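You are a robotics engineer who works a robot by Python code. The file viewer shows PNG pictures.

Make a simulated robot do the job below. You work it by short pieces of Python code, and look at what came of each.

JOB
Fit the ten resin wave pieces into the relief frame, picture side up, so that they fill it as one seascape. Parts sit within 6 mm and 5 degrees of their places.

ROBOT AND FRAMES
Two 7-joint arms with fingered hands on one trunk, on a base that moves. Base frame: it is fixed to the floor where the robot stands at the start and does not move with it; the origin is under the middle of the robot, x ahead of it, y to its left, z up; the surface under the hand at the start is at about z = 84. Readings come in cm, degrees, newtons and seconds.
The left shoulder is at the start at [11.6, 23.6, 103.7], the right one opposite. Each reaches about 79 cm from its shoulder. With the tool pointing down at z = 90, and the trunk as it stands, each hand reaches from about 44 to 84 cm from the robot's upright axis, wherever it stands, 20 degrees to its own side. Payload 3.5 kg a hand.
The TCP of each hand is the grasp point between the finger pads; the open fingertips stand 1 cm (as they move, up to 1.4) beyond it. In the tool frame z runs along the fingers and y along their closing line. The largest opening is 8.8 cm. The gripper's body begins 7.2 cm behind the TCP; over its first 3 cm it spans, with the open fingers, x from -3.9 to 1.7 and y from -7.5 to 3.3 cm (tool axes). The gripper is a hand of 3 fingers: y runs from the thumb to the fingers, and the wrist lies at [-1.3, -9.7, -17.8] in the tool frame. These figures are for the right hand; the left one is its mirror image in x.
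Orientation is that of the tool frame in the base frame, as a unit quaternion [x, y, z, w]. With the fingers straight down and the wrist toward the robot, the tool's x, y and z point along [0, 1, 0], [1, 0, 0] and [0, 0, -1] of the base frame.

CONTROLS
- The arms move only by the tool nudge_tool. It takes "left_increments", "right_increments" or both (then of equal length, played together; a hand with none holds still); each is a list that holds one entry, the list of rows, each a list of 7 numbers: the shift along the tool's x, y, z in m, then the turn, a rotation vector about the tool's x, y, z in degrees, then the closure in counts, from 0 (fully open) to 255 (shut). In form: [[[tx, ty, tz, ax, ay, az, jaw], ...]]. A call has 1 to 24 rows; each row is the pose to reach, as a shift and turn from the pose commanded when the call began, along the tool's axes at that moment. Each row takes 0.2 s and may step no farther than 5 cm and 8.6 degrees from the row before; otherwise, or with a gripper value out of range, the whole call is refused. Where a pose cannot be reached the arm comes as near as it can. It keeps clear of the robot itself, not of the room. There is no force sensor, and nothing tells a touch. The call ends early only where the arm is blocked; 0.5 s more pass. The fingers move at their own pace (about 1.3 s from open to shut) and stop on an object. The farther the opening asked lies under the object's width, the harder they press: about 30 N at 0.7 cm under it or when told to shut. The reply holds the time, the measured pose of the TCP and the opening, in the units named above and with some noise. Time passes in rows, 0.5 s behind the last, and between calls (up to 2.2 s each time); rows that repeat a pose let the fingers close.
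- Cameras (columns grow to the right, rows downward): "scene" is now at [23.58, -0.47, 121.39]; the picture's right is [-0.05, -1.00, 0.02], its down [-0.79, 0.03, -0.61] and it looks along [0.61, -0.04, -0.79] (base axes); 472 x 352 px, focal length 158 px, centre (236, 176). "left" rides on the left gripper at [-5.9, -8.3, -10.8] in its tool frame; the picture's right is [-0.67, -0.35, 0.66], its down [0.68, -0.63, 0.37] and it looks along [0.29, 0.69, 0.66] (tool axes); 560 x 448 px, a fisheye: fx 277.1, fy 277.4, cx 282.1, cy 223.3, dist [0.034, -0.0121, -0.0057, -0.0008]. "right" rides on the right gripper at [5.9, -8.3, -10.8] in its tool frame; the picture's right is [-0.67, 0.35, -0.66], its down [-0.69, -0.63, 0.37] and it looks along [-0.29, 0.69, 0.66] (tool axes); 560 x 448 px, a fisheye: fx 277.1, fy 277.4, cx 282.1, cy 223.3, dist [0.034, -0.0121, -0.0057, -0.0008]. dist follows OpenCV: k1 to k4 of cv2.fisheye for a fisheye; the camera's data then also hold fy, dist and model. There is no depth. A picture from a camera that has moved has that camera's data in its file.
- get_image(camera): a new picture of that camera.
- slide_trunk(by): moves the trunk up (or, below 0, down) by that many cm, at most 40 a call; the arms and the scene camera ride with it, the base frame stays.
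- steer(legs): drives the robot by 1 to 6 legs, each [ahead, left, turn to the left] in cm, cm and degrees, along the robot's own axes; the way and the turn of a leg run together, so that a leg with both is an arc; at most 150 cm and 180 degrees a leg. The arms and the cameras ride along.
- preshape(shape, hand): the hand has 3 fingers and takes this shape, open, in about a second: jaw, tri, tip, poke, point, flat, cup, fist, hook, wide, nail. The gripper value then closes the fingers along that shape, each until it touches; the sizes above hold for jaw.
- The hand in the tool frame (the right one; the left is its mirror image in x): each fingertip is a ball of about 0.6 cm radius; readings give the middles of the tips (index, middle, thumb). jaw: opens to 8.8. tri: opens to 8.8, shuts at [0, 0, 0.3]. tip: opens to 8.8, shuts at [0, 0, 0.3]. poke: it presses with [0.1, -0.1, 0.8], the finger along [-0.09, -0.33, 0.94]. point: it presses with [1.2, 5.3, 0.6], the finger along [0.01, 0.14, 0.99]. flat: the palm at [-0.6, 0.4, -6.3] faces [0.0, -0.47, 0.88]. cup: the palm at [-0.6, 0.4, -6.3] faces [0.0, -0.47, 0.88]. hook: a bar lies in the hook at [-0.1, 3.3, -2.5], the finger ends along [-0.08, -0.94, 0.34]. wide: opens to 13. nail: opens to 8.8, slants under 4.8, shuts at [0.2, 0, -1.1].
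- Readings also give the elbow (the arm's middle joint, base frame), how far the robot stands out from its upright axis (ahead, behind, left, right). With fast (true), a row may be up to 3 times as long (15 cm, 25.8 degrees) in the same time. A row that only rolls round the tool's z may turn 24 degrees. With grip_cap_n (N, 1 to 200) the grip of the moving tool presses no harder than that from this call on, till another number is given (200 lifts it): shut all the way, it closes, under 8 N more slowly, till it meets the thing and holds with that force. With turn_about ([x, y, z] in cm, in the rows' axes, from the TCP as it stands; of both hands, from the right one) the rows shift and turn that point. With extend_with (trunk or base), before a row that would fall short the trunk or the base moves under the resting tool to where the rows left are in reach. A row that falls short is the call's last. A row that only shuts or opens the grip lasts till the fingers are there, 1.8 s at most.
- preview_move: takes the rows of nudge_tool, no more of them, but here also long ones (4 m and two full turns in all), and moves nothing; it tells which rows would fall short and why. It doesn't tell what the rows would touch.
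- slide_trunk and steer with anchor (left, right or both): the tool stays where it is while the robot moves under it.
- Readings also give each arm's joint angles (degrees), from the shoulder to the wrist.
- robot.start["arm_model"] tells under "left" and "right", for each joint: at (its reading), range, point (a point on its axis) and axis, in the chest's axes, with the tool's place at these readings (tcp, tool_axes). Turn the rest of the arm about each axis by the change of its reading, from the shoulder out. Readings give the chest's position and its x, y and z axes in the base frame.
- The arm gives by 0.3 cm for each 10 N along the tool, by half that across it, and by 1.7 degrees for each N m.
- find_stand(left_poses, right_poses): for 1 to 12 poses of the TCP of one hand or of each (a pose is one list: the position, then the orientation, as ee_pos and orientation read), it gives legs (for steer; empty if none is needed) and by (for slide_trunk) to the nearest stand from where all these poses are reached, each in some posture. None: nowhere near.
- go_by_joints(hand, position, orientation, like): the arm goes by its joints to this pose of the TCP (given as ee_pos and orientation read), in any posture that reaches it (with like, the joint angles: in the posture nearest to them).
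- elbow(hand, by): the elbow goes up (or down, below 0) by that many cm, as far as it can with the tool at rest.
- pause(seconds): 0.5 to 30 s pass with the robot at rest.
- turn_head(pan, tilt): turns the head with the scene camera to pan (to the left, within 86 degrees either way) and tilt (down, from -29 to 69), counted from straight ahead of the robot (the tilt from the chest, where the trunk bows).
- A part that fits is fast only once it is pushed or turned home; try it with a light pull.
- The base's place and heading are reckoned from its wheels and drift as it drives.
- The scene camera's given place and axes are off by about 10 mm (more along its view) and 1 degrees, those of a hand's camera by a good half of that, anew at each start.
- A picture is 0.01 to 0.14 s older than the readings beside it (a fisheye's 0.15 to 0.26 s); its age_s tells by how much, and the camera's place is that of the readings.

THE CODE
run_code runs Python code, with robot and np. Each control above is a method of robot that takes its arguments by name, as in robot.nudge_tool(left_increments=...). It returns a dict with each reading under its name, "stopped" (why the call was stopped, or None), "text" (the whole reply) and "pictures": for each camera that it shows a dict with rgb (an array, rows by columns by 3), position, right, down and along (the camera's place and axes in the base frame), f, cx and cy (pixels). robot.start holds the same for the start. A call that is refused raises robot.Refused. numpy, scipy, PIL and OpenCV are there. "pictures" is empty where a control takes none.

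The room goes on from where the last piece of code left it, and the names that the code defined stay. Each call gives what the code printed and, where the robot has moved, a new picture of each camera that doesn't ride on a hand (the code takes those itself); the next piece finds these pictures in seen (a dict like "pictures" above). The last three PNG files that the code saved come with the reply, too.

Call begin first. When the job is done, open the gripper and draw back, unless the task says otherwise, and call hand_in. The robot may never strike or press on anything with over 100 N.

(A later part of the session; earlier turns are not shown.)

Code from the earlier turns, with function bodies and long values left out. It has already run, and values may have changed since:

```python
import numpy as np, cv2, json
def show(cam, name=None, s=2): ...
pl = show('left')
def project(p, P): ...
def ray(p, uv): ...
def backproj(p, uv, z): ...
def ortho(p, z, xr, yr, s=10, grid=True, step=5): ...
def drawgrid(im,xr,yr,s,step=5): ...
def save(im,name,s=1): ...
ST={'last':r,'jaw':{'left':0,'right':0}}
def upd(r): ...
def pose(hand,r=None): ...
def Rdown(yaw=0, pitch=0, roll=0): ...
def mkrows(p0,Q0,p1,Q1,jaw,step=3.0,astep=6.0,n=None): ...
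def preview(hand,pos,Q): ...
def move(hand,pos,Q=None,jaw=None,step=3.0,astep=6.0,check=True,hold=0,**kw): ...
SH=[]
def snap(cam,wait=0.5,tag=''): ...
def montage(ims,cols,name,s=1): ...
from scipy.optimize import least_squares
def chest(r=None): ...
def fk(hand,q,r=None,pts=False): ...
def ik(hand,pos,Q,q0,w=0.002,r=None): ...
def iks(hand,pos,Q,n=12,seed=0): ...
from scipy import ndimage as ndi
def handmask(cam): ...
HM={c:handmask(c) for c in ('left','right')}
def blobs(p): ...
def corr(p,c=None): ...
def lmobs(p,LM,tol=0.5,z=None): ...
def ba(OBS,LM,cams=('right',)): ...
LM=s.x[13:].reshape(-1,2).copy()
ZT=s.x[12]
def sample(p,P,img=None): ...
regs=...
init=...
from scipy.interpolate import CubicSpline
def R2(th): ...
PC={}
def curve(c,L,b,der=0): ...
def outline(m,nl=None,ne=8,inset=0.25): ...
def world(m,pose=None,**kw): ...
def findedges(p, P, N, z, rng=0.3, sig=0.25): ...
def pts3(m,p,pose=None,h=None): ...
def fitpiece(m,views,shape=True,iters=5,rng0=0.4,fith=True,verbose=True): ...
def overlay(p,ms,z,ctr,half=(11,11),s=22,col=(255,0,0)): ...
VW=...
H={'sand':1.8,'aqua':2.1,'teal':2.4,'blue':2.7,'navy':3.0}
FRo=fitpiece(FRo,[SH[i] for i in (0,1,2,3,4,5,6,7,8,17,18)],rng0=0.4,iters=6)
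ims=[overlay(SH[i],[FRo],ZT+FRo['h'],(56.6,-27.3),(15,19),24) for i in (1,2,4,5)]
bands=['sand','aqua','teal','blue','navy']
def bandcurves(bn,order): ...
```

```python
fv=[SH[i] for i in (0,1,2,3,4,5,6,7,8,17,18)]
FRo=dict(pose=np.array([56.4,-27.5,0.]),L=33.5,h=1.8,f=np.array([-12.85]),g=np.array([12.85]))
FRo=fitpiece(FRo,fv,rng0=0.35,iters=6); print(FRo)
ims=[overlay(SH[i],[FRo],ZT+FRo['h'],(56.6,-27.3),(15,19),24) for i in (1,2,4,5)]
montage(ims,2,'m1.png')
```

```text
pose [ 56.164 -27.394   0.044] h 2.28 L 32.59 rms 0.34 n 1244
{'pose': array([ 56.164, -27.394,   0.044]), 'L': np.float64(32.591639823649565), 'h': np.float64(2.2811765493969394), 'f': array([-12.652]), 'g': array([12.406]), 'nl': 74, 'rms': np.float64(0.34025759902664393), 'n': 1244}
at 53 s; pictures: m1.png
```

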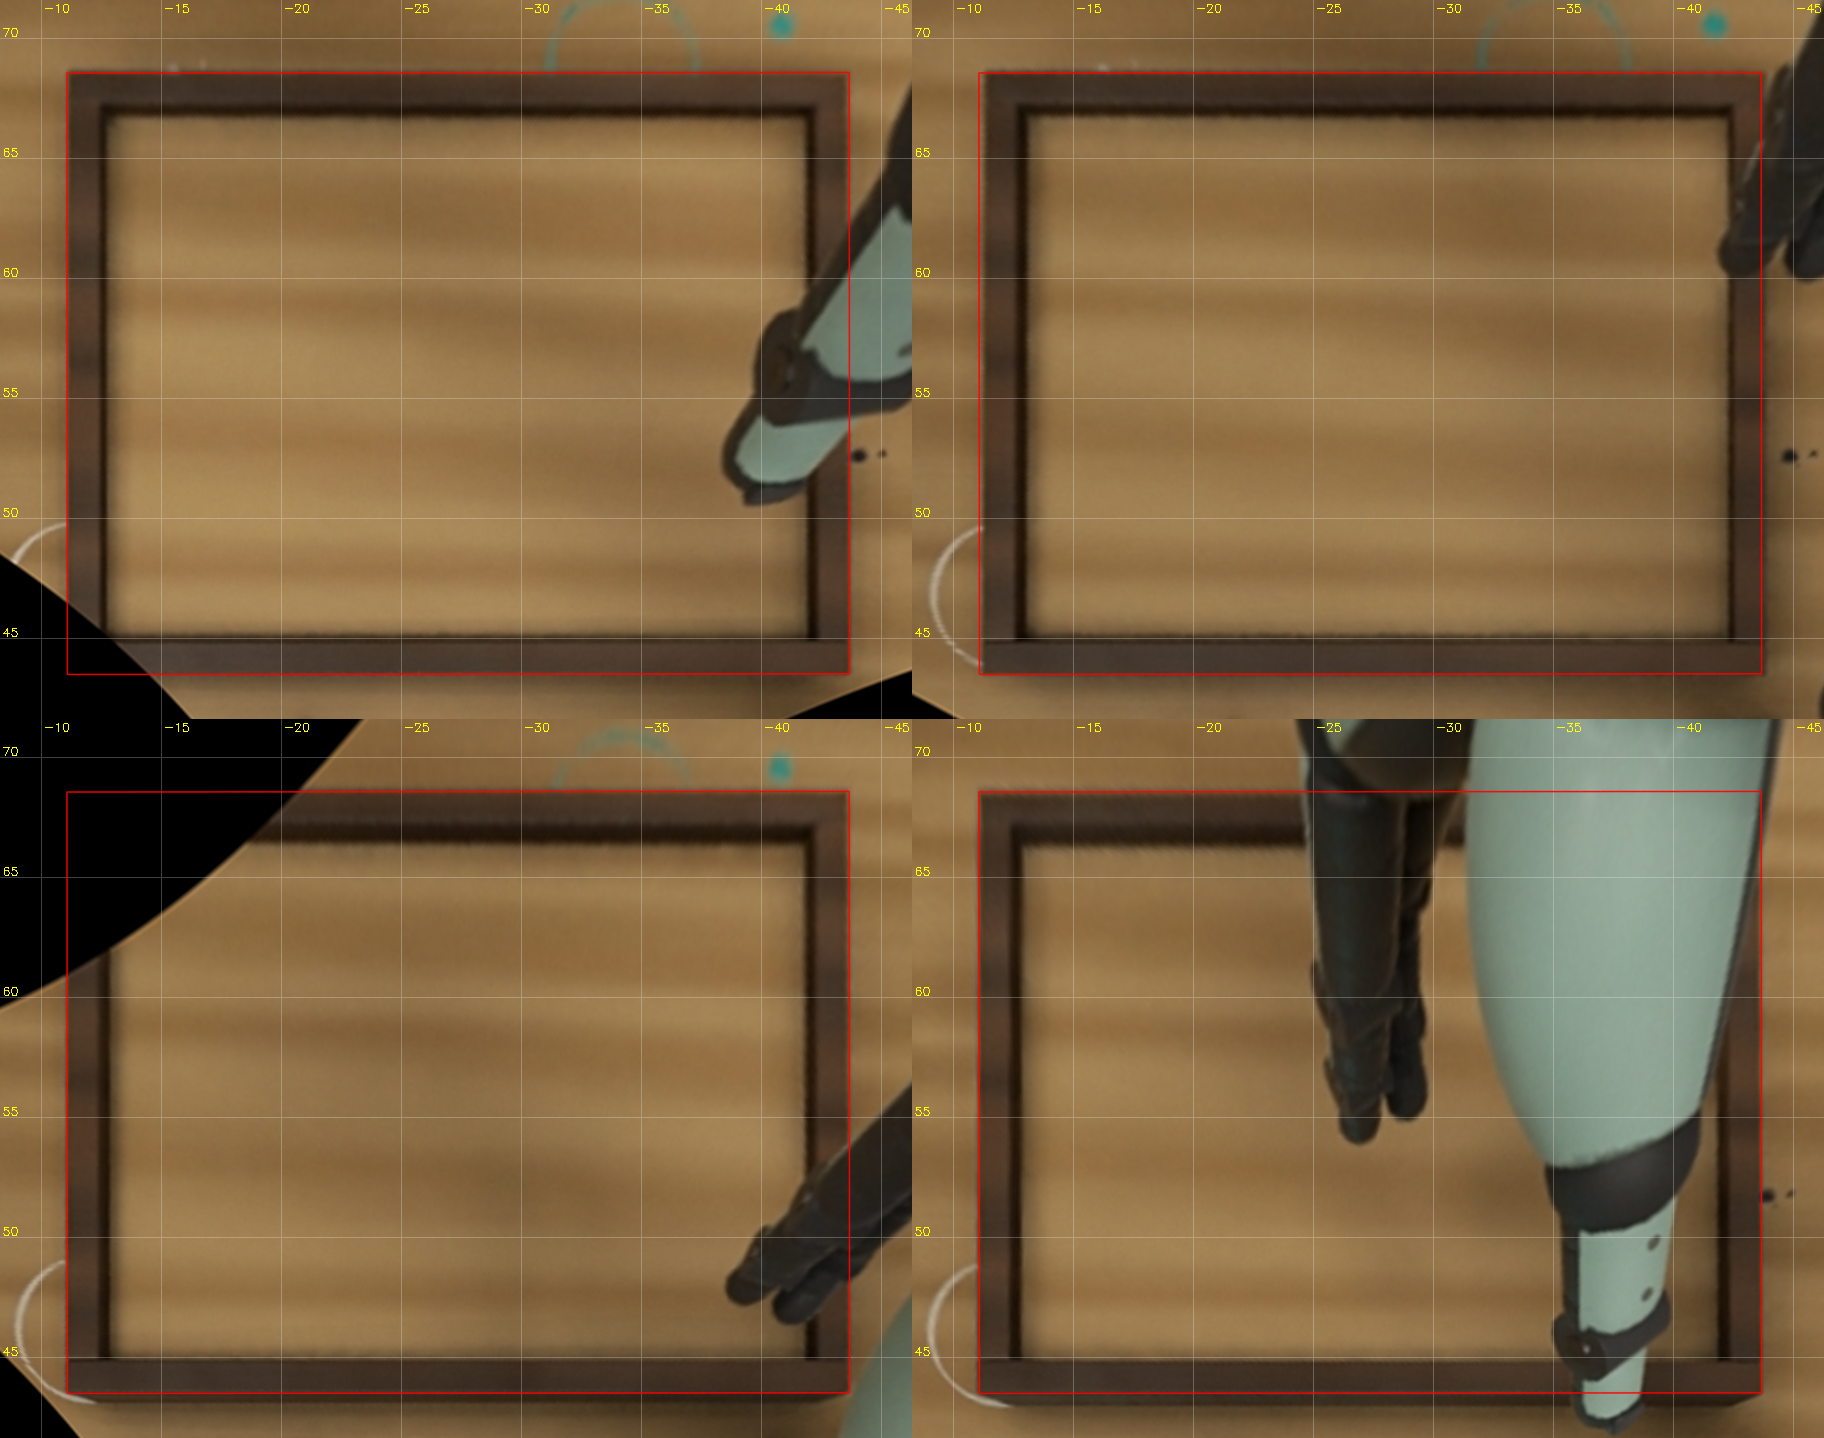

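```python
move('left',[50,30,100],Rdown(0,10))
views=[([50,-16,91],(0,0)),([62,-14,91],(50,0)),([56,-30,91],(80,0)),([64,-38,92],(0,10)),([48,-40,92],(-30,0)),([40,-12,91],(-20,0))]
ims=[]
for pos,a in views:
    r=move('right',pos,Rdown(*a))
    if r is None: continue
    p=snap('right'); ims.append(p['rgb']); print(p['id'],pos,a,p['read']['right_joint angles'])
montage(ims[:4],2,'m1.png',1.7); montage(ims[4:],2,'m2.png',1.7)
```

```text
move err [-0.15 -0.19 -0.2 ] 0.19
20 [50, -16, 91] (0, 0) [103.7, 75.0, -75.0, 132.2, 92.8, -95.1, 114.0]
21 [62, -14, 91] (50, 0) [92.1, 64.0, -61.6, 92.5, 112.1, -69.0, 17.8]
move err [-0.36 -0.16  0.03] 0.42
22 [56, -30, 91] (80, 0) [78.4, 82.3, -51.2, 87.7, 150.0, -89.4, -31.1]
23 [64, -38, 92] (0, 10) [91.9, 79.2, -66.5, 79.3, 110.3, -81.8, 46.5]
24 [48, -40, 92] (-30, 0) [86.1, 110.9, -67.7, 129.2, 93.1, -83.7, 103.3]
NOT MOVED: right hand would fall short: row 6, 7, 8, 9, 10 (row 6: joint 4, 6 at its end (1 is at the shoulder); short by 0.4 cm and 0.0 degrees; another posture of the arm reaches the last pose; with extend_with the robot looks for a place from which the rows are in reach)
right fingertips at the last pose, as now bent (base frame): [[44.8, -13.2, 90.8], [44.5, -14.5, 90.7], [35.4, -10.2, 90.9]]
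at 69 s; pictures: scene, m1.png, m2.png
```

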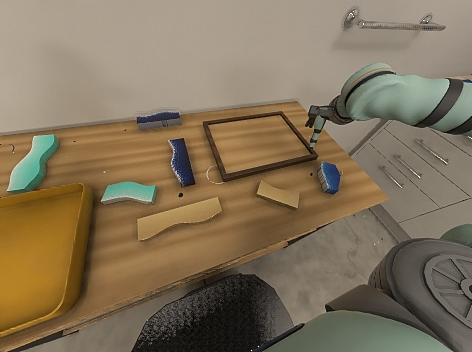

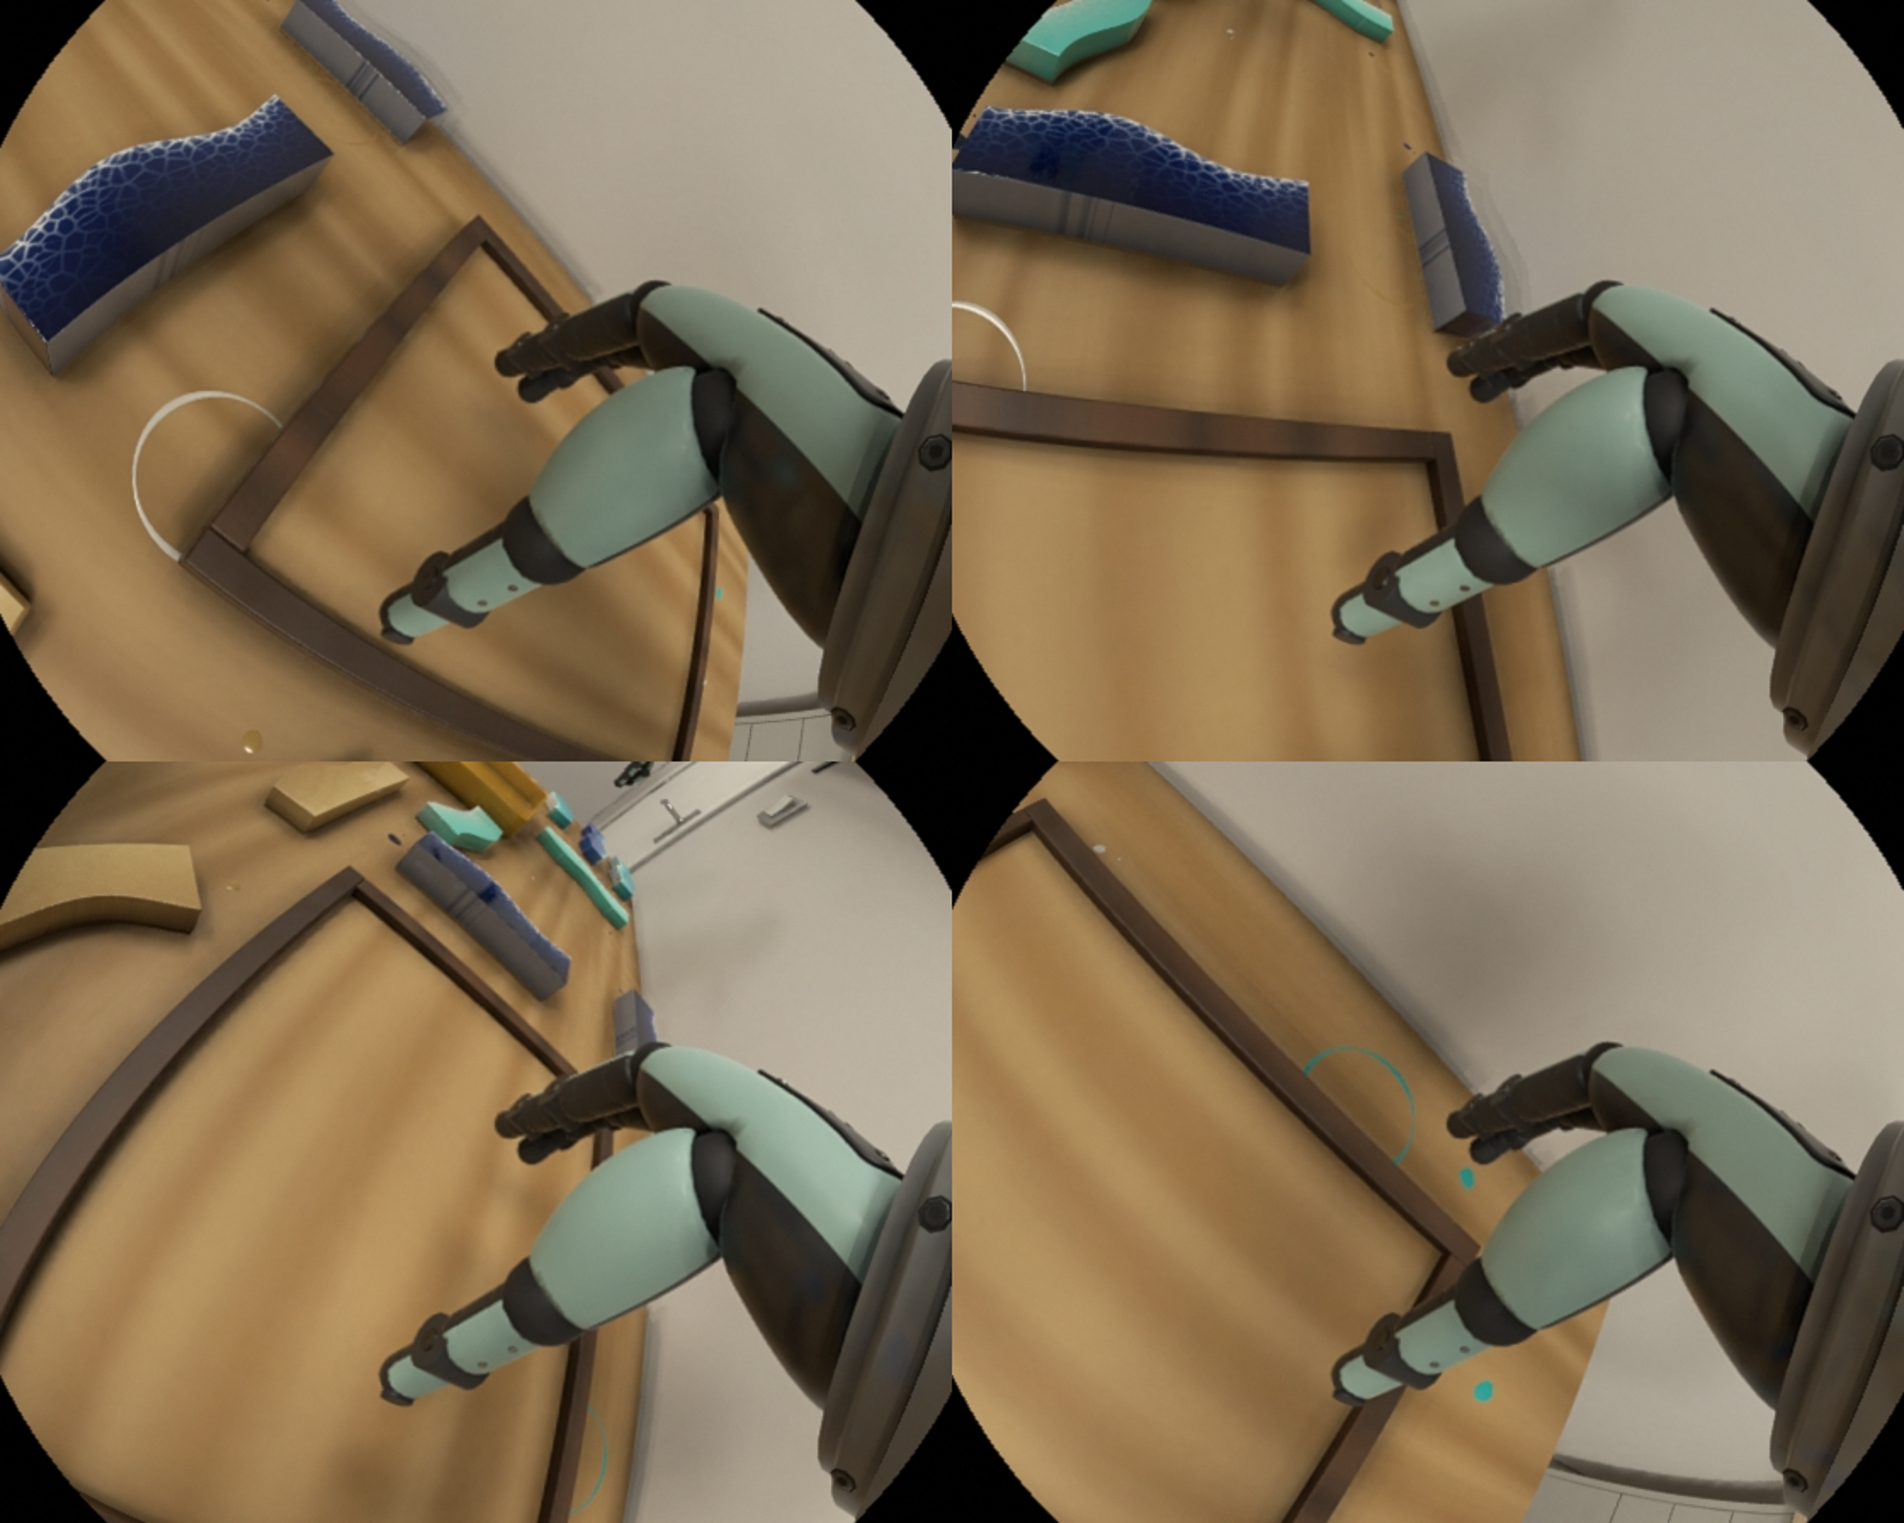

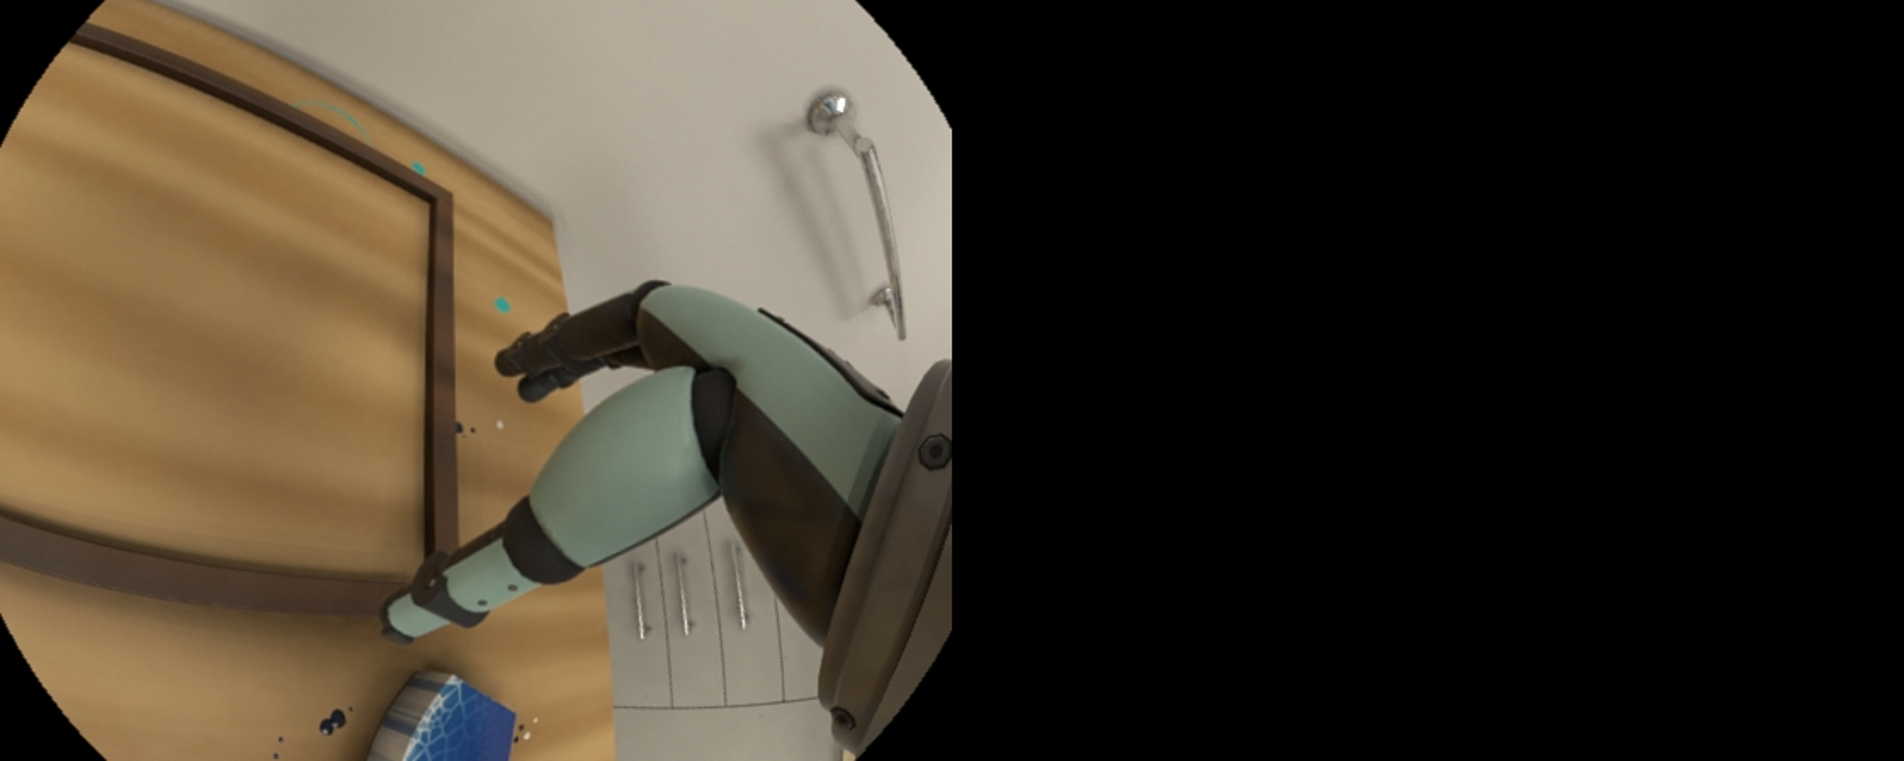

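```python
import matplotlib; matplotlib.use('Agg'); import matplotlib.pyplot as plt
sides={'far':(0,68.0,(-40,-15)),'near':(0,44.2,(-40,-15)),'left':(1,-11.6,(47,65)),'right':(1,-43.2,(47,65))}
def prof(p,side,z):
    ax,c,(t0,t1)=sides[side]; s_=np.arange(c-3,c+3,0.02); t=np.arange(t0,t1,0.25)
    S,T=np.meshgrid(s_,t); P=np.stack([S,T,np.full_like(S,z)] if ax==0 else [T,S,np.full_like(S,z)],-1)
    v=sample(corr(p),P).mean(-1); ok=~np.isnan(v).any(1)
    if ok.sum()<12: return None
    return s_,np.median(v[ok],0)
fig,axs=plt.subplots(4,1,figsize=(16,16))
for a,side in zip(axs,sides):
    for i in (0,1,2,3,4,5,6,7,8,17,18,20,21,22,23,24):
        o=prof(SH[i],side,ZT+2.0)
        if o is None: continue
        cp=corr(SH[i])['position']; ax=sides[side][0]
        a.plot(*o,label=f'{i}: {(sides[side][1]-cp[ax])/(cp[2]-ZT-2):.2f}')
    a.legend(fontsize=8); a.set_title(side); a.grid(); a.minorticks_on()
plt.tight_layout(); plt.savefig('m1.png',dpi=100); plt.close()
```

```text
Traceback (most recent call last):
  File "code19", line 2, in <module>
    import matplotlib; matplotlib.use('Agg'); import matplotlib.pyplot as plt
    ^^^^^^^^^^^^^^^^^
ModuleNotFoundError: No module named 'matplotlib'
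at 69 s; pictures: none, as the robot has not moved
```

```python
from scipy.signal import find_peaks
sides={'far':(0,68.0,(-40,-15)),'near':(0,44.2,(-40,-15)),'left':(1,-11.6,(47,65)),'right':(1,-43.2,(47,65))}
def prof(p,side,z):
    ax,c,(t0,t1)=sides[side]; s_=np.arange(c-3,c+3,0.02); t=np.arange(t0,t1,0.25)
    S,T=np.meshgrid(s_,t); P=np.stack([S,T,np.full_like(S,z)] if ax==0 else [T,S,np.full_like(S,z)],-1)
    v=sample(corr(p),P).mean(-1); ok=~np.isnan(v).any(1)
    if ok.sum()<12: return None
    return s_,np.median(v[ok],0)
for side in sides:
    print(side); L=[]
    for i in (0,1,2,3,4,5,6,7,8,17,18,20,21,22,23,24):
        o=prof(SH[i],side,ZT+2.0)
        if o is None: continue
        cp=corr(SH[i])['position']; ax=sides[side][0]
        g=ndi.gaussian_filter1d(o[1],2,order=1)/0.02
        pk,_=find_peaks(np.abs(g),height=45,prominence=25)
        L.append(((sides[side][1]-cp[ax])/(cp[2]-ZT-2),i,[(round(float(o[0][k]),2),int(g[k])) for k in pk]))
    for l in sorted(L): print('  %.2f'%l[0],l[1],l[2])
```

```text
far
  0.56 23 [(67.04, -314), (67.42, 164), (67.6, -57), (68.82, 159)]
  0.80 2 [(66.92, -171), (67.42, 77), (68.8, 92)]
  0.81 18 [(66.88, -136), (67.4, 52), (68.74, 96)]
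  0.82 1 [(66.92, -174), (67.44, 78), (68.82, 91)]
  0.84 0 [(66.84, -144), (67.42, 55), (68.74, 98)]
  0.98 17 [(66.76, -108), (68.74, 75)]
  1.01 21 [(66.82, -173), (67.54, 72), (68.88, 141)]
  1.23 3 [(66.66, -166), (67.52, 67), (68.9, 91)]
  1.25 22 [(66.76, -232), (67.64, 116), (69.04, 125)]
  1.31 4 [(66.72, -158), (67.56, 70), (69.02, 96)]
  1.39 5 [(66.62, -164), (67.6, 47), (68.98, 95)]
  1.40 6 [(66.66, -163), (67.6, 66), (69.0, 101)]
  1.45 24 [(66.62, -204), (67.6, 88), (69.04, 129)]
near
  -0.27 22 [(43.42, -236), (44.72, -226), (45.32, 194)]
  0.01 2 [(43.44, -74), (44.74, -70), (45.2, 146)]
  0.01 1 [(42.64, -48), (43.48, -68), (44.78, -96), (45.2, 186)]
  0.02 24 [(42.98, -48), (43.4, -66), (44.74, -97), (45.12, 165)]
  0.14 0 [(43.26, -57), (44.88, 91)]
  0.18 7 [(43.3, -78), (44.98, 102)]
  0.26 3 [(43.12, -139), (43.5, 65), (44.92, 173)]
  0.26 4 [(42.58, -51), (43.16, -136), (43.58, 83), (44.96, 151)]
  0.31 6 [(43.12, -162), (43.62, 103), (43.78, -50), (45.02, 207)]
  0.32 5 [(43.04, -125), (43.54, 60), (44.94, 206)]
left
  -0.93 17 [(-12.64, -121), (-11.24, -60), (-9.62, 51)]
  -0.49 18 [(-12.4, -129), (-11.08, -71), (-10.24, 71)]
  -0.42 8 [(-12.56, -138), (-11.22, -95), (-10.48, 123), (-9.6, 46)]
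  -0.31 7 [(-12.5, -181), (-11.16, -65), (-10.6, 130)]
  -0.12 0 [(-12.46, -118), (-10.88, 74)]
  -0.10 20 [(-12.74, -71), (-12.42, -119), (-10.96, 84)]
  0.26 6 [(-12.5, -218), (-12.26, 103), (-10.94, 162)]
  0.34 21 [(-12.98, -96), (-12.7, -262), (-12.46, 188), (-11.08, 225)]
  0.43 1 [(-12.66, -218), (-12.34, 145), (-10.98, 176)]
  0.69 4 [(-12.72, -193), (-12.22, 110), (-10.84, 202)]
  0.69 2 [(-12.94, -189), (-12.42, 113), (-11.06, 170)]
  0.71 5 [(-12.68, -212), (-12.16, 124), (-10.82, 177)]
  1.63 22 [(-13.36, -217), (-12.2, 100), (-10.78, 131)]
right
  -2.15 20 [(-43.96, -97), (-42.54, -74), (-41.08, 145)]
  -1.83 8 [(-44.1, -77), (-42.8, -64), (-41.54, 151)]
  -1.65 7 [(-44.02, -87), (-42.7, -68), (-41.5, 150)]
  -1.05 0 [(-43.82, -105), (-42.48, -90), (-41.8, 177)]
  -0.76 24 [(-43.84, -195), (-42.5, -128), (-41.98, 275)]
  -0.70 4 [(-43.84, -150), (-42.46, -104), (-42.04, 215)]
  -0.62 23 [(-43.96, -168), (-42.58, -187), (-42.16, 273), (-41.84, 62)]
  -0.36 2 [(-44.0, -73), (-42.7, -96), (-42.4, 175)]
  -0.21 3 [(-43.84, -59), (-42.6, -51), (-42.32, 146)]
at 69 s; pictures: none, as the robot has not moved
```

```python
def frameedges(x):
    cx,cy,th,A,B,w,hr,hf=x; out=[]
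    for nm,a,b in (('in',A/2,B/2),('out',A/2+w,B/2+w)):
        P=[];N=[]
        for sg in(-1,1):
            t=np.linspace(-1,1,40)*(b-0.8); P.append(np.c_[np.full(40,sg*a),t]); N.append(np.tile([sg,0],(40,1)))
            t=np.linspace(-1,1,30)*(a-0.8); P.append(np.c_[t,np.full(30,sg*b)]); N.append(np.tile([0,sg],(30,1)))
        P=np.concatenate(P)@R2(th).T+[cx,cy]; N=np.concatenate(N)@R2(th).T*(1 if nm=='out' else -1)
        out.append((P,N,ZT+hr,ZT+(hf if nm=='in' else 0)))
    return out
def fitframe(x,views,free=range(8),iters=4,rng0=0.25,use=(1,1,1,1),verbose=True):
    cams=[corr(v) for v in views]; x=np.array(x,float); free=list(free)
    for it in range(iters):
        ob=[]; rng=max(0.12,rng0*0.7**it)
        for p in cams:
            for j,(P,N,zt,zb) in enumerate(frameedges(x)):
                dd=((p['position'][:2]-P)*N).sum(1); sp=dd*(zt-zb)/(p['position'][2]-ZT); N3=np.c_[N,np.zeros(len(N))]
                e,n,w=findedges(p,np.c_[P,np.full(len(P),zt)],N3,0,rng,rng); ob.append((p,j,2,e,n,use[2*j]*w*np.where(dd>0,(sp>0.3)*0.7,1 if j else 0.3)))
                e,n,w=findedges(p,np.c_[P,np.full(len(P),zb)],N3,0,rng,rng); ob.append((p,j,3,e,n,use[2*j+1]*w*(sp>0.3)))
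        def f(y):
            xx=x.copy(); xx[free]=y; E=frameedges(xx); r=[]
            for p,j,zi,e,n,w in ob:
                k=w>0; r.append(((project(p,np.c_[E[j][0][k],np.full(k.sum(),E[j][zi])])-e[k])*n[k]).sum(1)*w[k])
            return np.r_[np.concatenate(r),(y-x[free])*0.1]
        s=least_squares(f,x[free],loss='soft_l1',f_scale=0.5); x[free]=s.x
    if verbose: print(x,np.sqrt(np.mean(s.fun**2)).round(2),len(s.fun))
    return x
FR=fitframe([56.05,-27.45,0,22.5,30.1,1.35,2.2,1.42],[SH[i] for i in (0,1,2,3,4,5,6,7,8,17,18,20,21,22,23,24)])
ORD={'sand':'LS','aqua':'SL','teal':'LS','blue':'SL','navy':'LS'}
tot=0
for bn in bands:
    F,G,mis=bandcurves(bn,ORD[bn]); print(bn,np.mean(G-F).round(3),(PC[bn+'L']['L']+PC[bn+'S']['L']).round(2)); tot+=np.mean(G-F)
print(tot)
for i in (1,2,4,5,21,22,23,24): print(i,end=' '); fitframe(FR,[SH[i]],free=[0,1,2],rng0=0.35)
```

```text
[ 56.103 -27.418  -0.033  22.443  29.927   1.349   2.19    1.46 ] 0.43 2990
sand 4.467 29.85
aqua 4.42 29.78
teal 4.108 29.72
blue 4.354 29.67
navy 4.092 29.5
21.441290591109315
1 [ 56.084 -27.411   0.039  22.443  29.927   1.349   2.19    1.46 ] 0.21 244
2 [ 56.063 -27.553  -0.044  22.443  29.927   1.349   2.19    1.46 ] 0.28 301
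4 [ 56.156 -27.354  -0.085  22.443  29.927   1.349   2.19    1.46 ] 0.22 326
5 [ 56.13  -27.317  -0.029  22.443  29.927   1.349   2.19    1.46 ] 0.37 258
21 [ 56.09  -27.468  -0.13   22.443  29.927   1.349   2.19    1.46 ] 0.14 60
22 [ 56.072 -27.456   0.101  22.443  29.927   1.349   2.19    1.46 ] 0.42 137
23 [ 56.109 -27.509  -0.075  22.443  29.927   1.349   2.19    1.46 ] 0.17 142
24 [ 56.079 -27.394  -0.017  22.443  29.927   1.349   2.19    1.46 ] 0.41 208
at 69 s; pictures: none, as the robot has not moved
```

```python
def wallview(p,x,yr,zr,s=12):
    ys=yr[1]-(np.arange(int((yr[1]-yr[0])*s))+.5)/s; zs=zr[1]-(np.arange(int((zr[1]-zr[0])*s))+.5)/s
    Z,Y=np.meshgrid(zs,ys,indexing='ij'); uv=project(p,np.stack([np.full_like(Z,x),Y,Z],-1)).astype(np.float32)
    return cv2.remap(p['rgb'],uv[...,0],uv[...,1],cv2.INTER_CUBIC)
pl['cam']='left'
def tri(obs):
    A=np.zeros((3,3)); b=np.zeros(3)
    for p,uv in obs:
        d=ray(p,np.array(uv,float)); M=np.eye(3)-np.outer(d,d); A+=M; b+=M@p['position']
    X=np.linalg.solve(A,b); return X,[project(p,X)-uv for p,uv in obs]
print(tri([(corr(pl),(50,193)),(corr(SH[22]),((782)/1.7,(810-762)/1.7)),(corr(SH[15]),(26,497-448))]))
save(np.concatenate([cv2.resize(SH[i]['rgb'],None,fx=1.5,fy=1.5) for i in (15,22)],1),'m1.png')
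# finger geometry vs jaw
JT=[]
for j in (0,40,70,100,120,140,160,190,255):
    r=move('right',pose('right')[0],jaw=j,hold=4)
    JT.append((j,r['right_opening'],*np.ravel(r['right_fingertips']))); print(JT[-1])
```

```text
(array([ 78.483,  55.21 , 118.765]), [array([2.596, 0.841]), array([-0.536,  2.221]), array([-10.805,   0.369])])
(0, 8.77, np.float64(0.47), np.float64(4.94), np.float64(0.15), np.float64(-0.82), np.float64(5.02), np.float64(0.27), np.float64(0.02), np.float64(-4.95), np.float64(0.11))
(40, 7.31, np.float64(0.51), np.float64(4.26), np.float64(0.32), np.float64(-0.97), np.float64(4.26), np.float64(0.32), np.float64(0.01), np.float64(-4.37), np.float64(0.22))
(70, 6.35, np.float64(0.47), np.float64(3.83), np.float64(0.37), np.float64(-0.85), np.float64(3.82), np.float64(0.33), np.float64(-0.05), np.float64(-3.75), np.float64(0.3))
(100, 5.38, np.float64(0.51), np.float64(3.16), np.float64(0.35), np.float64(-0.85), np.float64(3.15), np.float64(0.32), np.float64(0.04), np.float64(-3.29), np.float64(0.3))
(120, 4.61, np.float64(0.52), np.float64(2.91), np.float64(0.29), np.float64(-0.93), np.float64(2.84), np.float64(0.31), np.float64(0.0), np.float64(-2.96), np.float64(0.28))
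(140, 3.94, np.float64(0.55), np.float64(2.58), np.float64(0.29), np.float64(-0.99), np.float64(2.56), np.float64(0.24), np.float64(0.01), np.float64(-2.63), np.float64(0.24))
(160, 3.32, np.float64(0.53), np.float64(2.17), np.float64(0.32), np.float64(-0.89), np.float64(2.13), np.float64(0.24), np.float64(-0.01), np.float64(-2.24), np.float64(0.33))
(190, 2.13, np.float64(0.58), np.float64(1.7), np.float64(0.41), np.float64(-0.95), np.float64(1.79), np.float64(0.39), np.float64(-0.07), np.float64(-1.71), np.float64(0.38))
(255, 0.0, np.float64(0.53), np.float64(-0.22), np.float64(0.2), np.float64(-0.83), np.float64(-0.01), np.float64(0.15), np.float64(-0.11), np.float64(0.27), np.float64(0.04))
at 82 s; pictures: scene, m1.png
```

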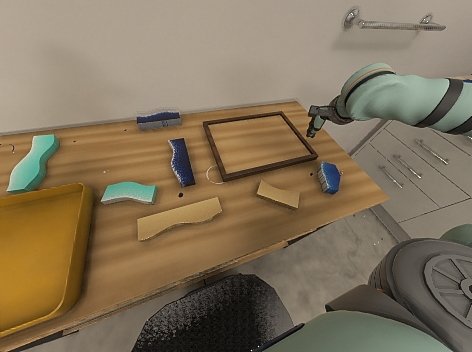

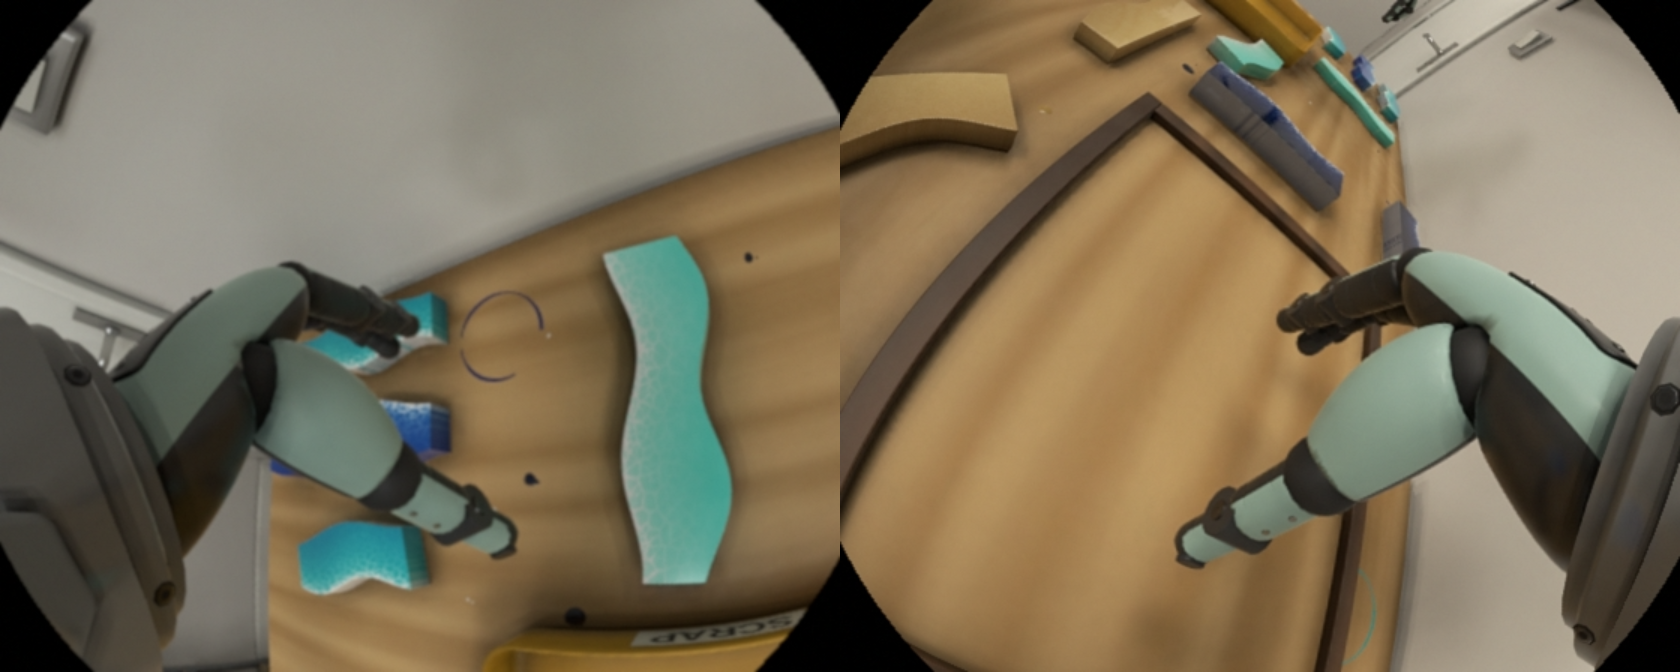

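```python
move('right',[50,-36,96],Rdown(0,0),jaw=0)
def com(m):
    b=np.linspace(-m['L']/2,m['L']/2,200); f=curve(m['f'],m['L'],b); g=curve(m['g'],m['L'],b); w=g-f
    return np.array([((f+g)/2*w).sum(),(b*w).sum()])/w.sum()
def graspinfo(m,db=0):
    b=com(m)[1]+db; f=float(curve(m['f'],m['L'],b)); g=float(curve(m['g'],m['L'],b))
    sf=np.degrees(np.arctan(curve(m['f'],m['L'],b,1))); sg=np.degrees(np.arctan(curve(m['g'],m['L'],b,1)))
    return np.array([(f+g)/2,b]),g-f,-float(sf),-float(sg)
for k,m in PC.items():
    c,w,a1,a2=graspinfo(m); print(k,'com',com(m),'grasp',c,'w %.2f normals %.0f %.0f'%(w,a1,a2),'world',R2(m['pose'][2])@c+m['pose'][:2])
def P7(pos,Q): return [float(v) for v in pos]+[float(v) for v in Q.as_quat()]
for nm,ps_ in {'sandS':[P7([35.3,-24.2,86],Rdown(-39)),P7([47,-37,87],Rdown(0))],
 'sandL180':[P7([36.7,1.3,86],Rdown(180)),P7([47,-22,87],Rdown(0))],
 'sandL0':[P7([36.7,1.3,86],Rdown(0))],
 'blueS':[P7([35.6,-42,86],Rdown(-123)),P7([60,-17,87],Rdown(0))],
 'aquaS':[P7([45.9,12,86],Rdown(-16)),P7([51,-18,87],Rdown(0))],
 'navyL':[P7([53,-1.4,86],Rdown(-90)),P7([65,-20,87],Rdown(0))]}.items():
    print(nm,robot.find_stand(right_poses=ps_)['text'])
```

```text
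sandS com [-0.274 -0.111] grasp [-0.525 -0.111] w 3.89 normals -0 8 world [ 34.786 -23.91 ]
sandL com [ 0.066 -0.045] grasp [-0.209 -0.045] w 4.02 normals -0 -12 world [36.935  1.331]
aquaS com [0.587 0.025] grasp [1.092 0.025] w 4.34 normals -6 -14 world [46.919 11.817]
aquaL com [0.277 0.083] grasp [-0.065  0.083] w 3.87 normals -17 3 world [63.164 35.017]
tealS com [0.427 0.111] grasp [0.905 0.111] w 4.65 normals 11 1 world [55.056 58.666]
tealL com [ 0.237 -0.025] grasp [ 0.195 -0.025] w 5.07 normals -9 7 world [72.879 58.516]
blueL com [ 0.224 -0.128] grasp [-0.067 -0.128] w 3.88 normals 16 -12 world [64.372 59.937]
blueS com [0.149 0.379] grasp [0.27  0.379] w 5.26 normals 11 -5 world [ 35.757 -42.541]
navyL com [-0.046  0.004] grasp [-0.242  0.004] w 4.74 normals -16 -0 world [53.064 -1.186]
navyS com [-0.27   0.214] grasp [-0.399  0.214] w 4.16 normals 8 -0 world [73.107  2.665]
sandS legs: []
by: 10.0
sandL180 legs: []
by: 0.0
sandL0 legs: []
by: 0.0
blueS legs: []
by: 0.0
aquaS legs: []
by: 0.0
navyL legs: [[0.0, 7.5, 0.0]]
by: 0.0
at 84 s; pictures: scene
```

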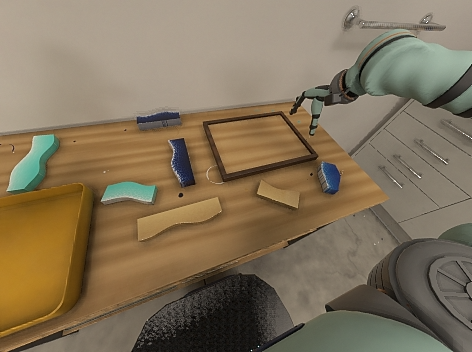

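```python
r=upd(robot.slide_trunk(by=10)); print(r['text'])
for i in range(5):
    p=snap('right',wait=0.5 if i==0 else 0); print(p['position'],p['along'],p['right'],p['read']['right_ee_pos'],p['read']['right_orientation'],end=' '); fitframe(FR,[p],free=[0,1,2],rng0=0.35)
for nm,pos,Q in (('sandS',[34.8,-23.9,85.5],Rdown(-39)),('sandL',[36.9,1.3,85.5],Rdown(180)),('sandL90',[40,-8,92],Rdown(90)),('sandL-90',[45,-8,92],Rdown(-90)),('place',[47,-22,87],Rdown(0))):
    print(nm)
    for q in iks('right',pos,Q,16):
        print('  ',np.round(q), np.round(fk('right',q,pts=True)[2][3]))
```

```text
clock: 85.7
left_ee_pos: [49.89, 29.98, 109.74]
left_orientation: [0.704, 0.704, -0.064, -0.063]
left_opening: 8.78
left_shape: jaw
left_fingertips: [[-0.53, 4.95, 0.18], [0.91, 4.95, 0.32], [-0.02, -4.97, 0.06]]
left_joint angles: [82.5, 84.6, -51.1, 108.4, 117.8, -101.8, 76.4]
left_elbow: [21.67, 49.6, 121.71]
right_ee_pos: [50.07, -35.99, 105.92]
right_orientation: [0.707, 0.707, 0.0, 0.0]
right_opening: 8.67
right_shape: jaw
right_fingertips: [[0.44, 4.58, 0.41], [-0.85, 5.01, 0.3], [-0.04, -4.98, 0.07]]
right_joint angles: [65.8, 97.3, -46.7, 114.6, 101.2, -75.1, 62.9]
right_elbow: [15.08, -52.1, 121.64]
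trunk travel left (down, up): [-23.0, 22.5]
robot x, y, heading: [0.1, 0.02, 0.2]
stands out: [56.9, 23.0, 55.9, 59.2]
chest position: [1.47, -0.15, 114.88]
chest axes: [[0.9899, 0.0, -0.1415], [0.0, 1.0, 0.0002], [0.1415, -0.0002, 0.9899]]
head pan, tilt: [-20.0, 40.1]
[ 41.66 -30.06 116.81] [ 0.696 -0.286 -0.658] [ 0.347 -0.669  0.657] [49.98, -35.91, 106.08] [0.707, 0.707, 0.001, 0.002] [ 56.034 -27.35   -0.004  22.443  29.927   1.349   2.19    1.46 ] 0.24 250
[ 41.66 -30.06 116.81] [ 0.696 -0.286 -0.658] [ 0.347 -0.669  0.657] [49.98, -35.91, 106.08] [0.707, 0.707, 0.001, 0.002] [ 56.032 -27.35   -0.01   22.443  29.927   1.349   2.19    1.46 ] 0.24 252
[ 41.66 -30.06 116.81] [ 0.696 -0.286 -0.658] [ 0.347 -0.669  0.657] [49.98, -35.91, 106.08] [0.707, 0.707, 0.001, 0.002] [ 56.033 -27.35   -0.011  22.443  29.927   1.349   2.19    1.46 ] 0.24 251
[ 41.66 -30.06 116.81] [ 0.696 -0.286 -0.658] [ 0.347 -0.669  0.657] [49.98, -35.91, 106.08] [0.707, 0.707, 0.001, 0.002] [ 56.034 -27.35   -0.011  22.443  29.927   1.349   2.19    1.46 ] 0.24 248
[ 41.66 -30.06 116.81] [ 0.696 -0.286 -0.658] [ 0.347 -0.669  0.657] [49.98, -35.91, 106.08] [0.707, 0.707, 0.001, 0.002] [ 56.034 -27.35   -0.007  22.443  29.927   1.349   2.19    1.46 ] 0.24 249
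sandS
   [  37.   59.  -54.  144.  137.  155. -134.] [ 20. -47. 101.]
   [ 116.   48. -142.  143. -164.   89.  -36.] [ 34. -33. 127.]
   [ 103.   59. -127.  144.   73. -103. -170.] [ 32. -40. 122.]
   [   2.   -3.  -11.  142.   19. -137.   83.] [  5. -22.  84.]
   [  26.   51.  -41.  144.   88. -164.  172.] [ 17. -45.  96.]
sandL
   [ 106.   19. -111.   80.  -60.   85.   32.] [ 37. -20. 119.]
   [ 92.  22. -92.  80. -84.  98.  37.] [ 38. -23. 113.]
   [ 123.    7. -138.   79. -158.  -76. -127.] [ 34. -12. 125.]
   [  80.   21.  -75.   80.  148. -116.  -68.] [ 36. -24. 107.]
sandL90
   [ 119.   57. -126.  118.  -38.   19.  115.] [ 32. -37. 129.]
   [  62.   57.  -54.  118. -110.   72.  137.] [ 29. -43. 108.]
   [ 132.   45. -145.  117. -138.  -19. -118.] [ 32. -30. 134.]
   [ 49.  46. -36. 117. 110. -92.   3.] [ 27. -41. 101.]
   [ 79.  63. -76. 119. -95.  53. 141.] [ 30. -44. 115.]
   [ 36.   7.  -5. 117. 160. 164.  65.] [ 23. -25.  89.]
sandL-90
   [ 117.   25. -113.   93. -109.  110.  -45.] [ 36. -21. 126.]
place
   [ 83.  73. -95. 126.  56. -70. 112.] [ 27. -47. 118.]
   [  82.   73.  -95.  126. -163.   70. -107.] [ 27. -47. 117.]
   [  27.   41.  -21.  124.   61. -110.   78.] [ 18. -42.  94.]
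   [ 43.  63. -46. 125.  62. -92.  94.] [ 22. -48. 104.]
   [ 23.  -3.   8. 124. 133. 124. 133.] [ 16. -22.  86.]
at 86 s; pictures: scene
```

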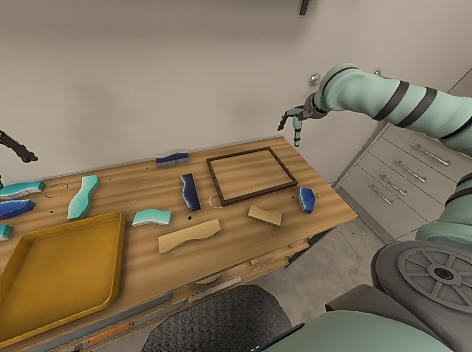

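```python
def jawfor(w): return int(np.clip(round(255*(1-w/8.8)),0,255))
def st(hand):
    r=ST['last']; print(hand,r[hand+'_ee_pos'],'open',r[hand+'_opening'],'q',r[hand+'_joint angles'],'elb',r[hand+'_elbow'],'tips',r[hand+'_fingertips'])
def grasppose(m,depth=0.4,db=0,dyaw=None,flip=False,zb=None):
    c,w,a1,a2=graspinfo(m,db); xy=R2(m['pose'][2])@c+m['pose'][:2]
    yaw=m['pose'][2]+((a1+a2)/2 if dyaw is None else dyaw)+(180 if flip else 0)
    return np.r_[xy,(ZT if zb is None else zb)+m['h']-depth+0.3],yaw,w
move('right',[50,-20,98],Rdown(60)); st('right')
move('right',[42,-6,96],Rdown(120)); st('right')
g,yaw,w=grasppose(PC['sandL']); print(g,yaw,w)
move('right',g+[0,0,7],Rdown(yaw)); st('right')
p=snap('right'); m=fitpiece(PC['sandL'],[p],shape=False,fith=False)
save(p['rgb'],'a.png',2); save(overlay(p,[PC['sandL']],ZT+1.8,PC['sandL']['pose'][:2],(8,12),35),'o1.png')
```

```text
right [50.05, -19.87, 98.03] open 8.67 q [62.8, 71.8, -46.3, 107.5, 114.9, -71.0, 5.8] elb [24.84, -48.22, 113.38] tips [[0.44, 4.58, 0.41], [-0.85, 5.01, 0.3], [-0.04, -4.98, 0.07]]
right [42.03, -6.23, 95.98] open 8.67 q [71.5, 47.5, -52.6, 101.8, 137.6, -94.8, -27.1] elb [32.73, -38.4, 109.08] tips [[0.44, 4.58, 0.41], [-0.85, 5.01, 0.3], [-0.04, -4.98, 0.07]]
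[36.935  1.331 85.768] 174.30047189501076 4.023621203241893
right [36.83, 1.37, 92.91] open 8.67 q [81.9, 24.0, -64.7, 86.5, 155.7, -122.8, -51.0] elb [36.56, -25.44, 109.18] tips [[0.44, 4.58, 0.41], [-0.85, 5.01, 0.3], [-0.04, -4.98, 0.07]]
pose [ 36.575   1.163 180.375] h 1.80 L 18.68 rms 0.38 n 88
at 95 s; pictures: scene, a.png, o1.png
```

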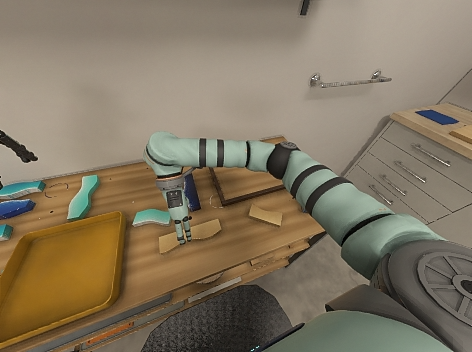

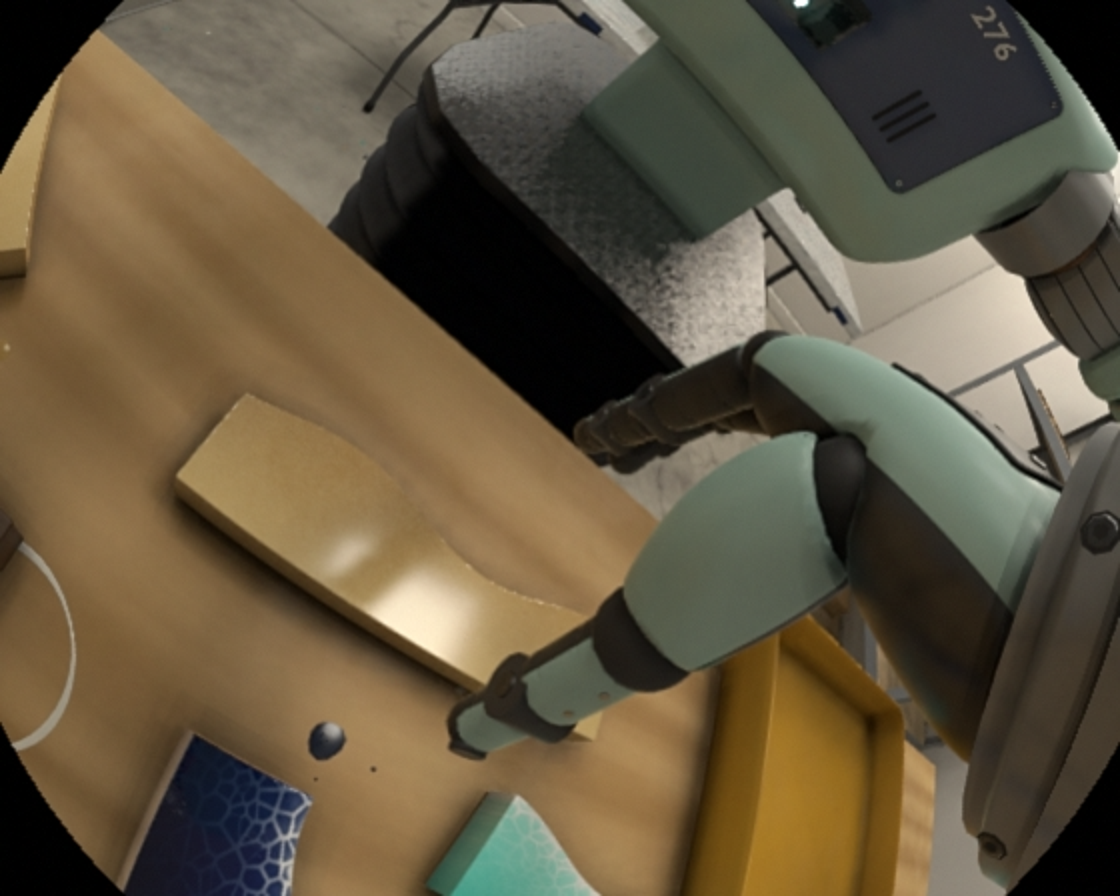

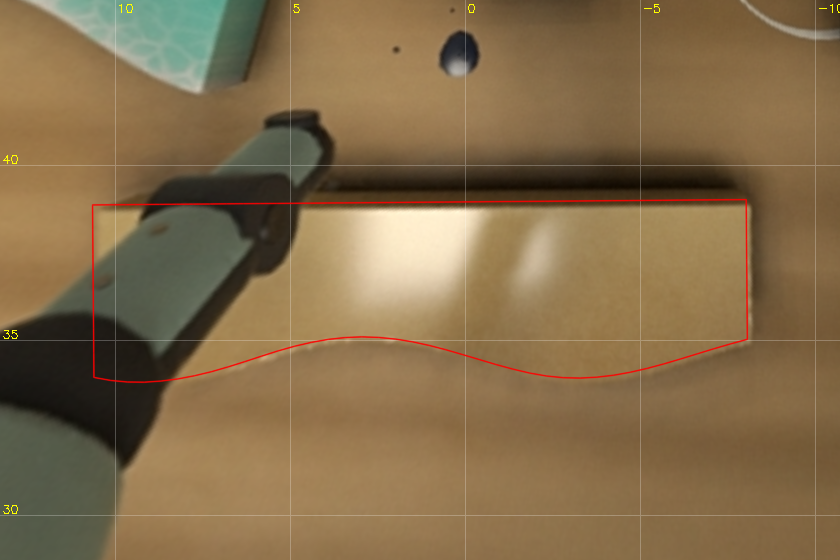

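```python
use=[p for p in SH if p['id'] not in (25,26,27,28)]
OBS=[(p['id'],)+o for p in use for o in lmobs(p,LM,tol=0.4)]
OBS=[o for o in OBS if not(o[0]==6 and o[1]==7) and not (o[0]>=20 and o[1] in (3,7))]
s,sd=ba(OBS,LM,('right','left'))
print(s.x[:13],sd[:13]); res=s.fun[:2*len(OBS)].reshape(-1,2); print(np.sqrt((res**2).mean()))
for o,e in zip(OBS,res):
    if o[0]>=20: print(o[:2],np.round(e,2),end='; ')
PC['sandL']['pose']=(PC['sandL']['pose']+m['pose'])/2
g,yaw,w=grasppose(PC['sandL'])
move('right',g+[0,0,3],Rdown(yaw),jaw=jawfor(w+2.2),hold=2)
move('right',g,Rdown(yaw),step=1.0,hold=1); st('right')
p=snap('right'); save(p['rgb'],'a.png',2)
```

```text
[-0.128  0.043  0.272  0.012  0.139  0.25  -0.25  -0.594 -0.671 -0.611 -0.275 -0.181 83.985] [0.045 0.035 0.052 0.053 0.058 0.039 0.065 0.059 0.06  0.084 0.101 0.051 0.07 ]
0.3983012838898158
(20, 5) [0.17 0.03]; (21, 1) [ 0.39 -0.49]; (21, 2) [0.34 0.14]; (23, 4) [-0.45 -0.01]; (23, 6) [-0.02 -0.12]; (24, 4) [ 0.28 -0.08]; (24, 5) [0.43 0.03]; (24, 11) [ 0.23 -0.19]; (29, 4) [ 0.15 -0.09]; (29, 6) [0.42 0.28]; (29, 10) [ 0.42 -0.19]; (29, 11) [-0.11 -0.14]; (30, 12) [0.01 0.46]; move err [ 0.34  0.12 -0.11] 0.2
right [36.67, 1.17, 85.81] open 6.4 q [72.2, 20.4, -64.7, 83.1, 144.2, -122.3, -56.3] elb [34.85, -25.31, 104.15] tips [[0.48, 3.7, 0.43], [-0.85, 3.69, 0.28], [0.08, -3.67, 0.29]]
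at 98 s; pictures: scene, a.png
```

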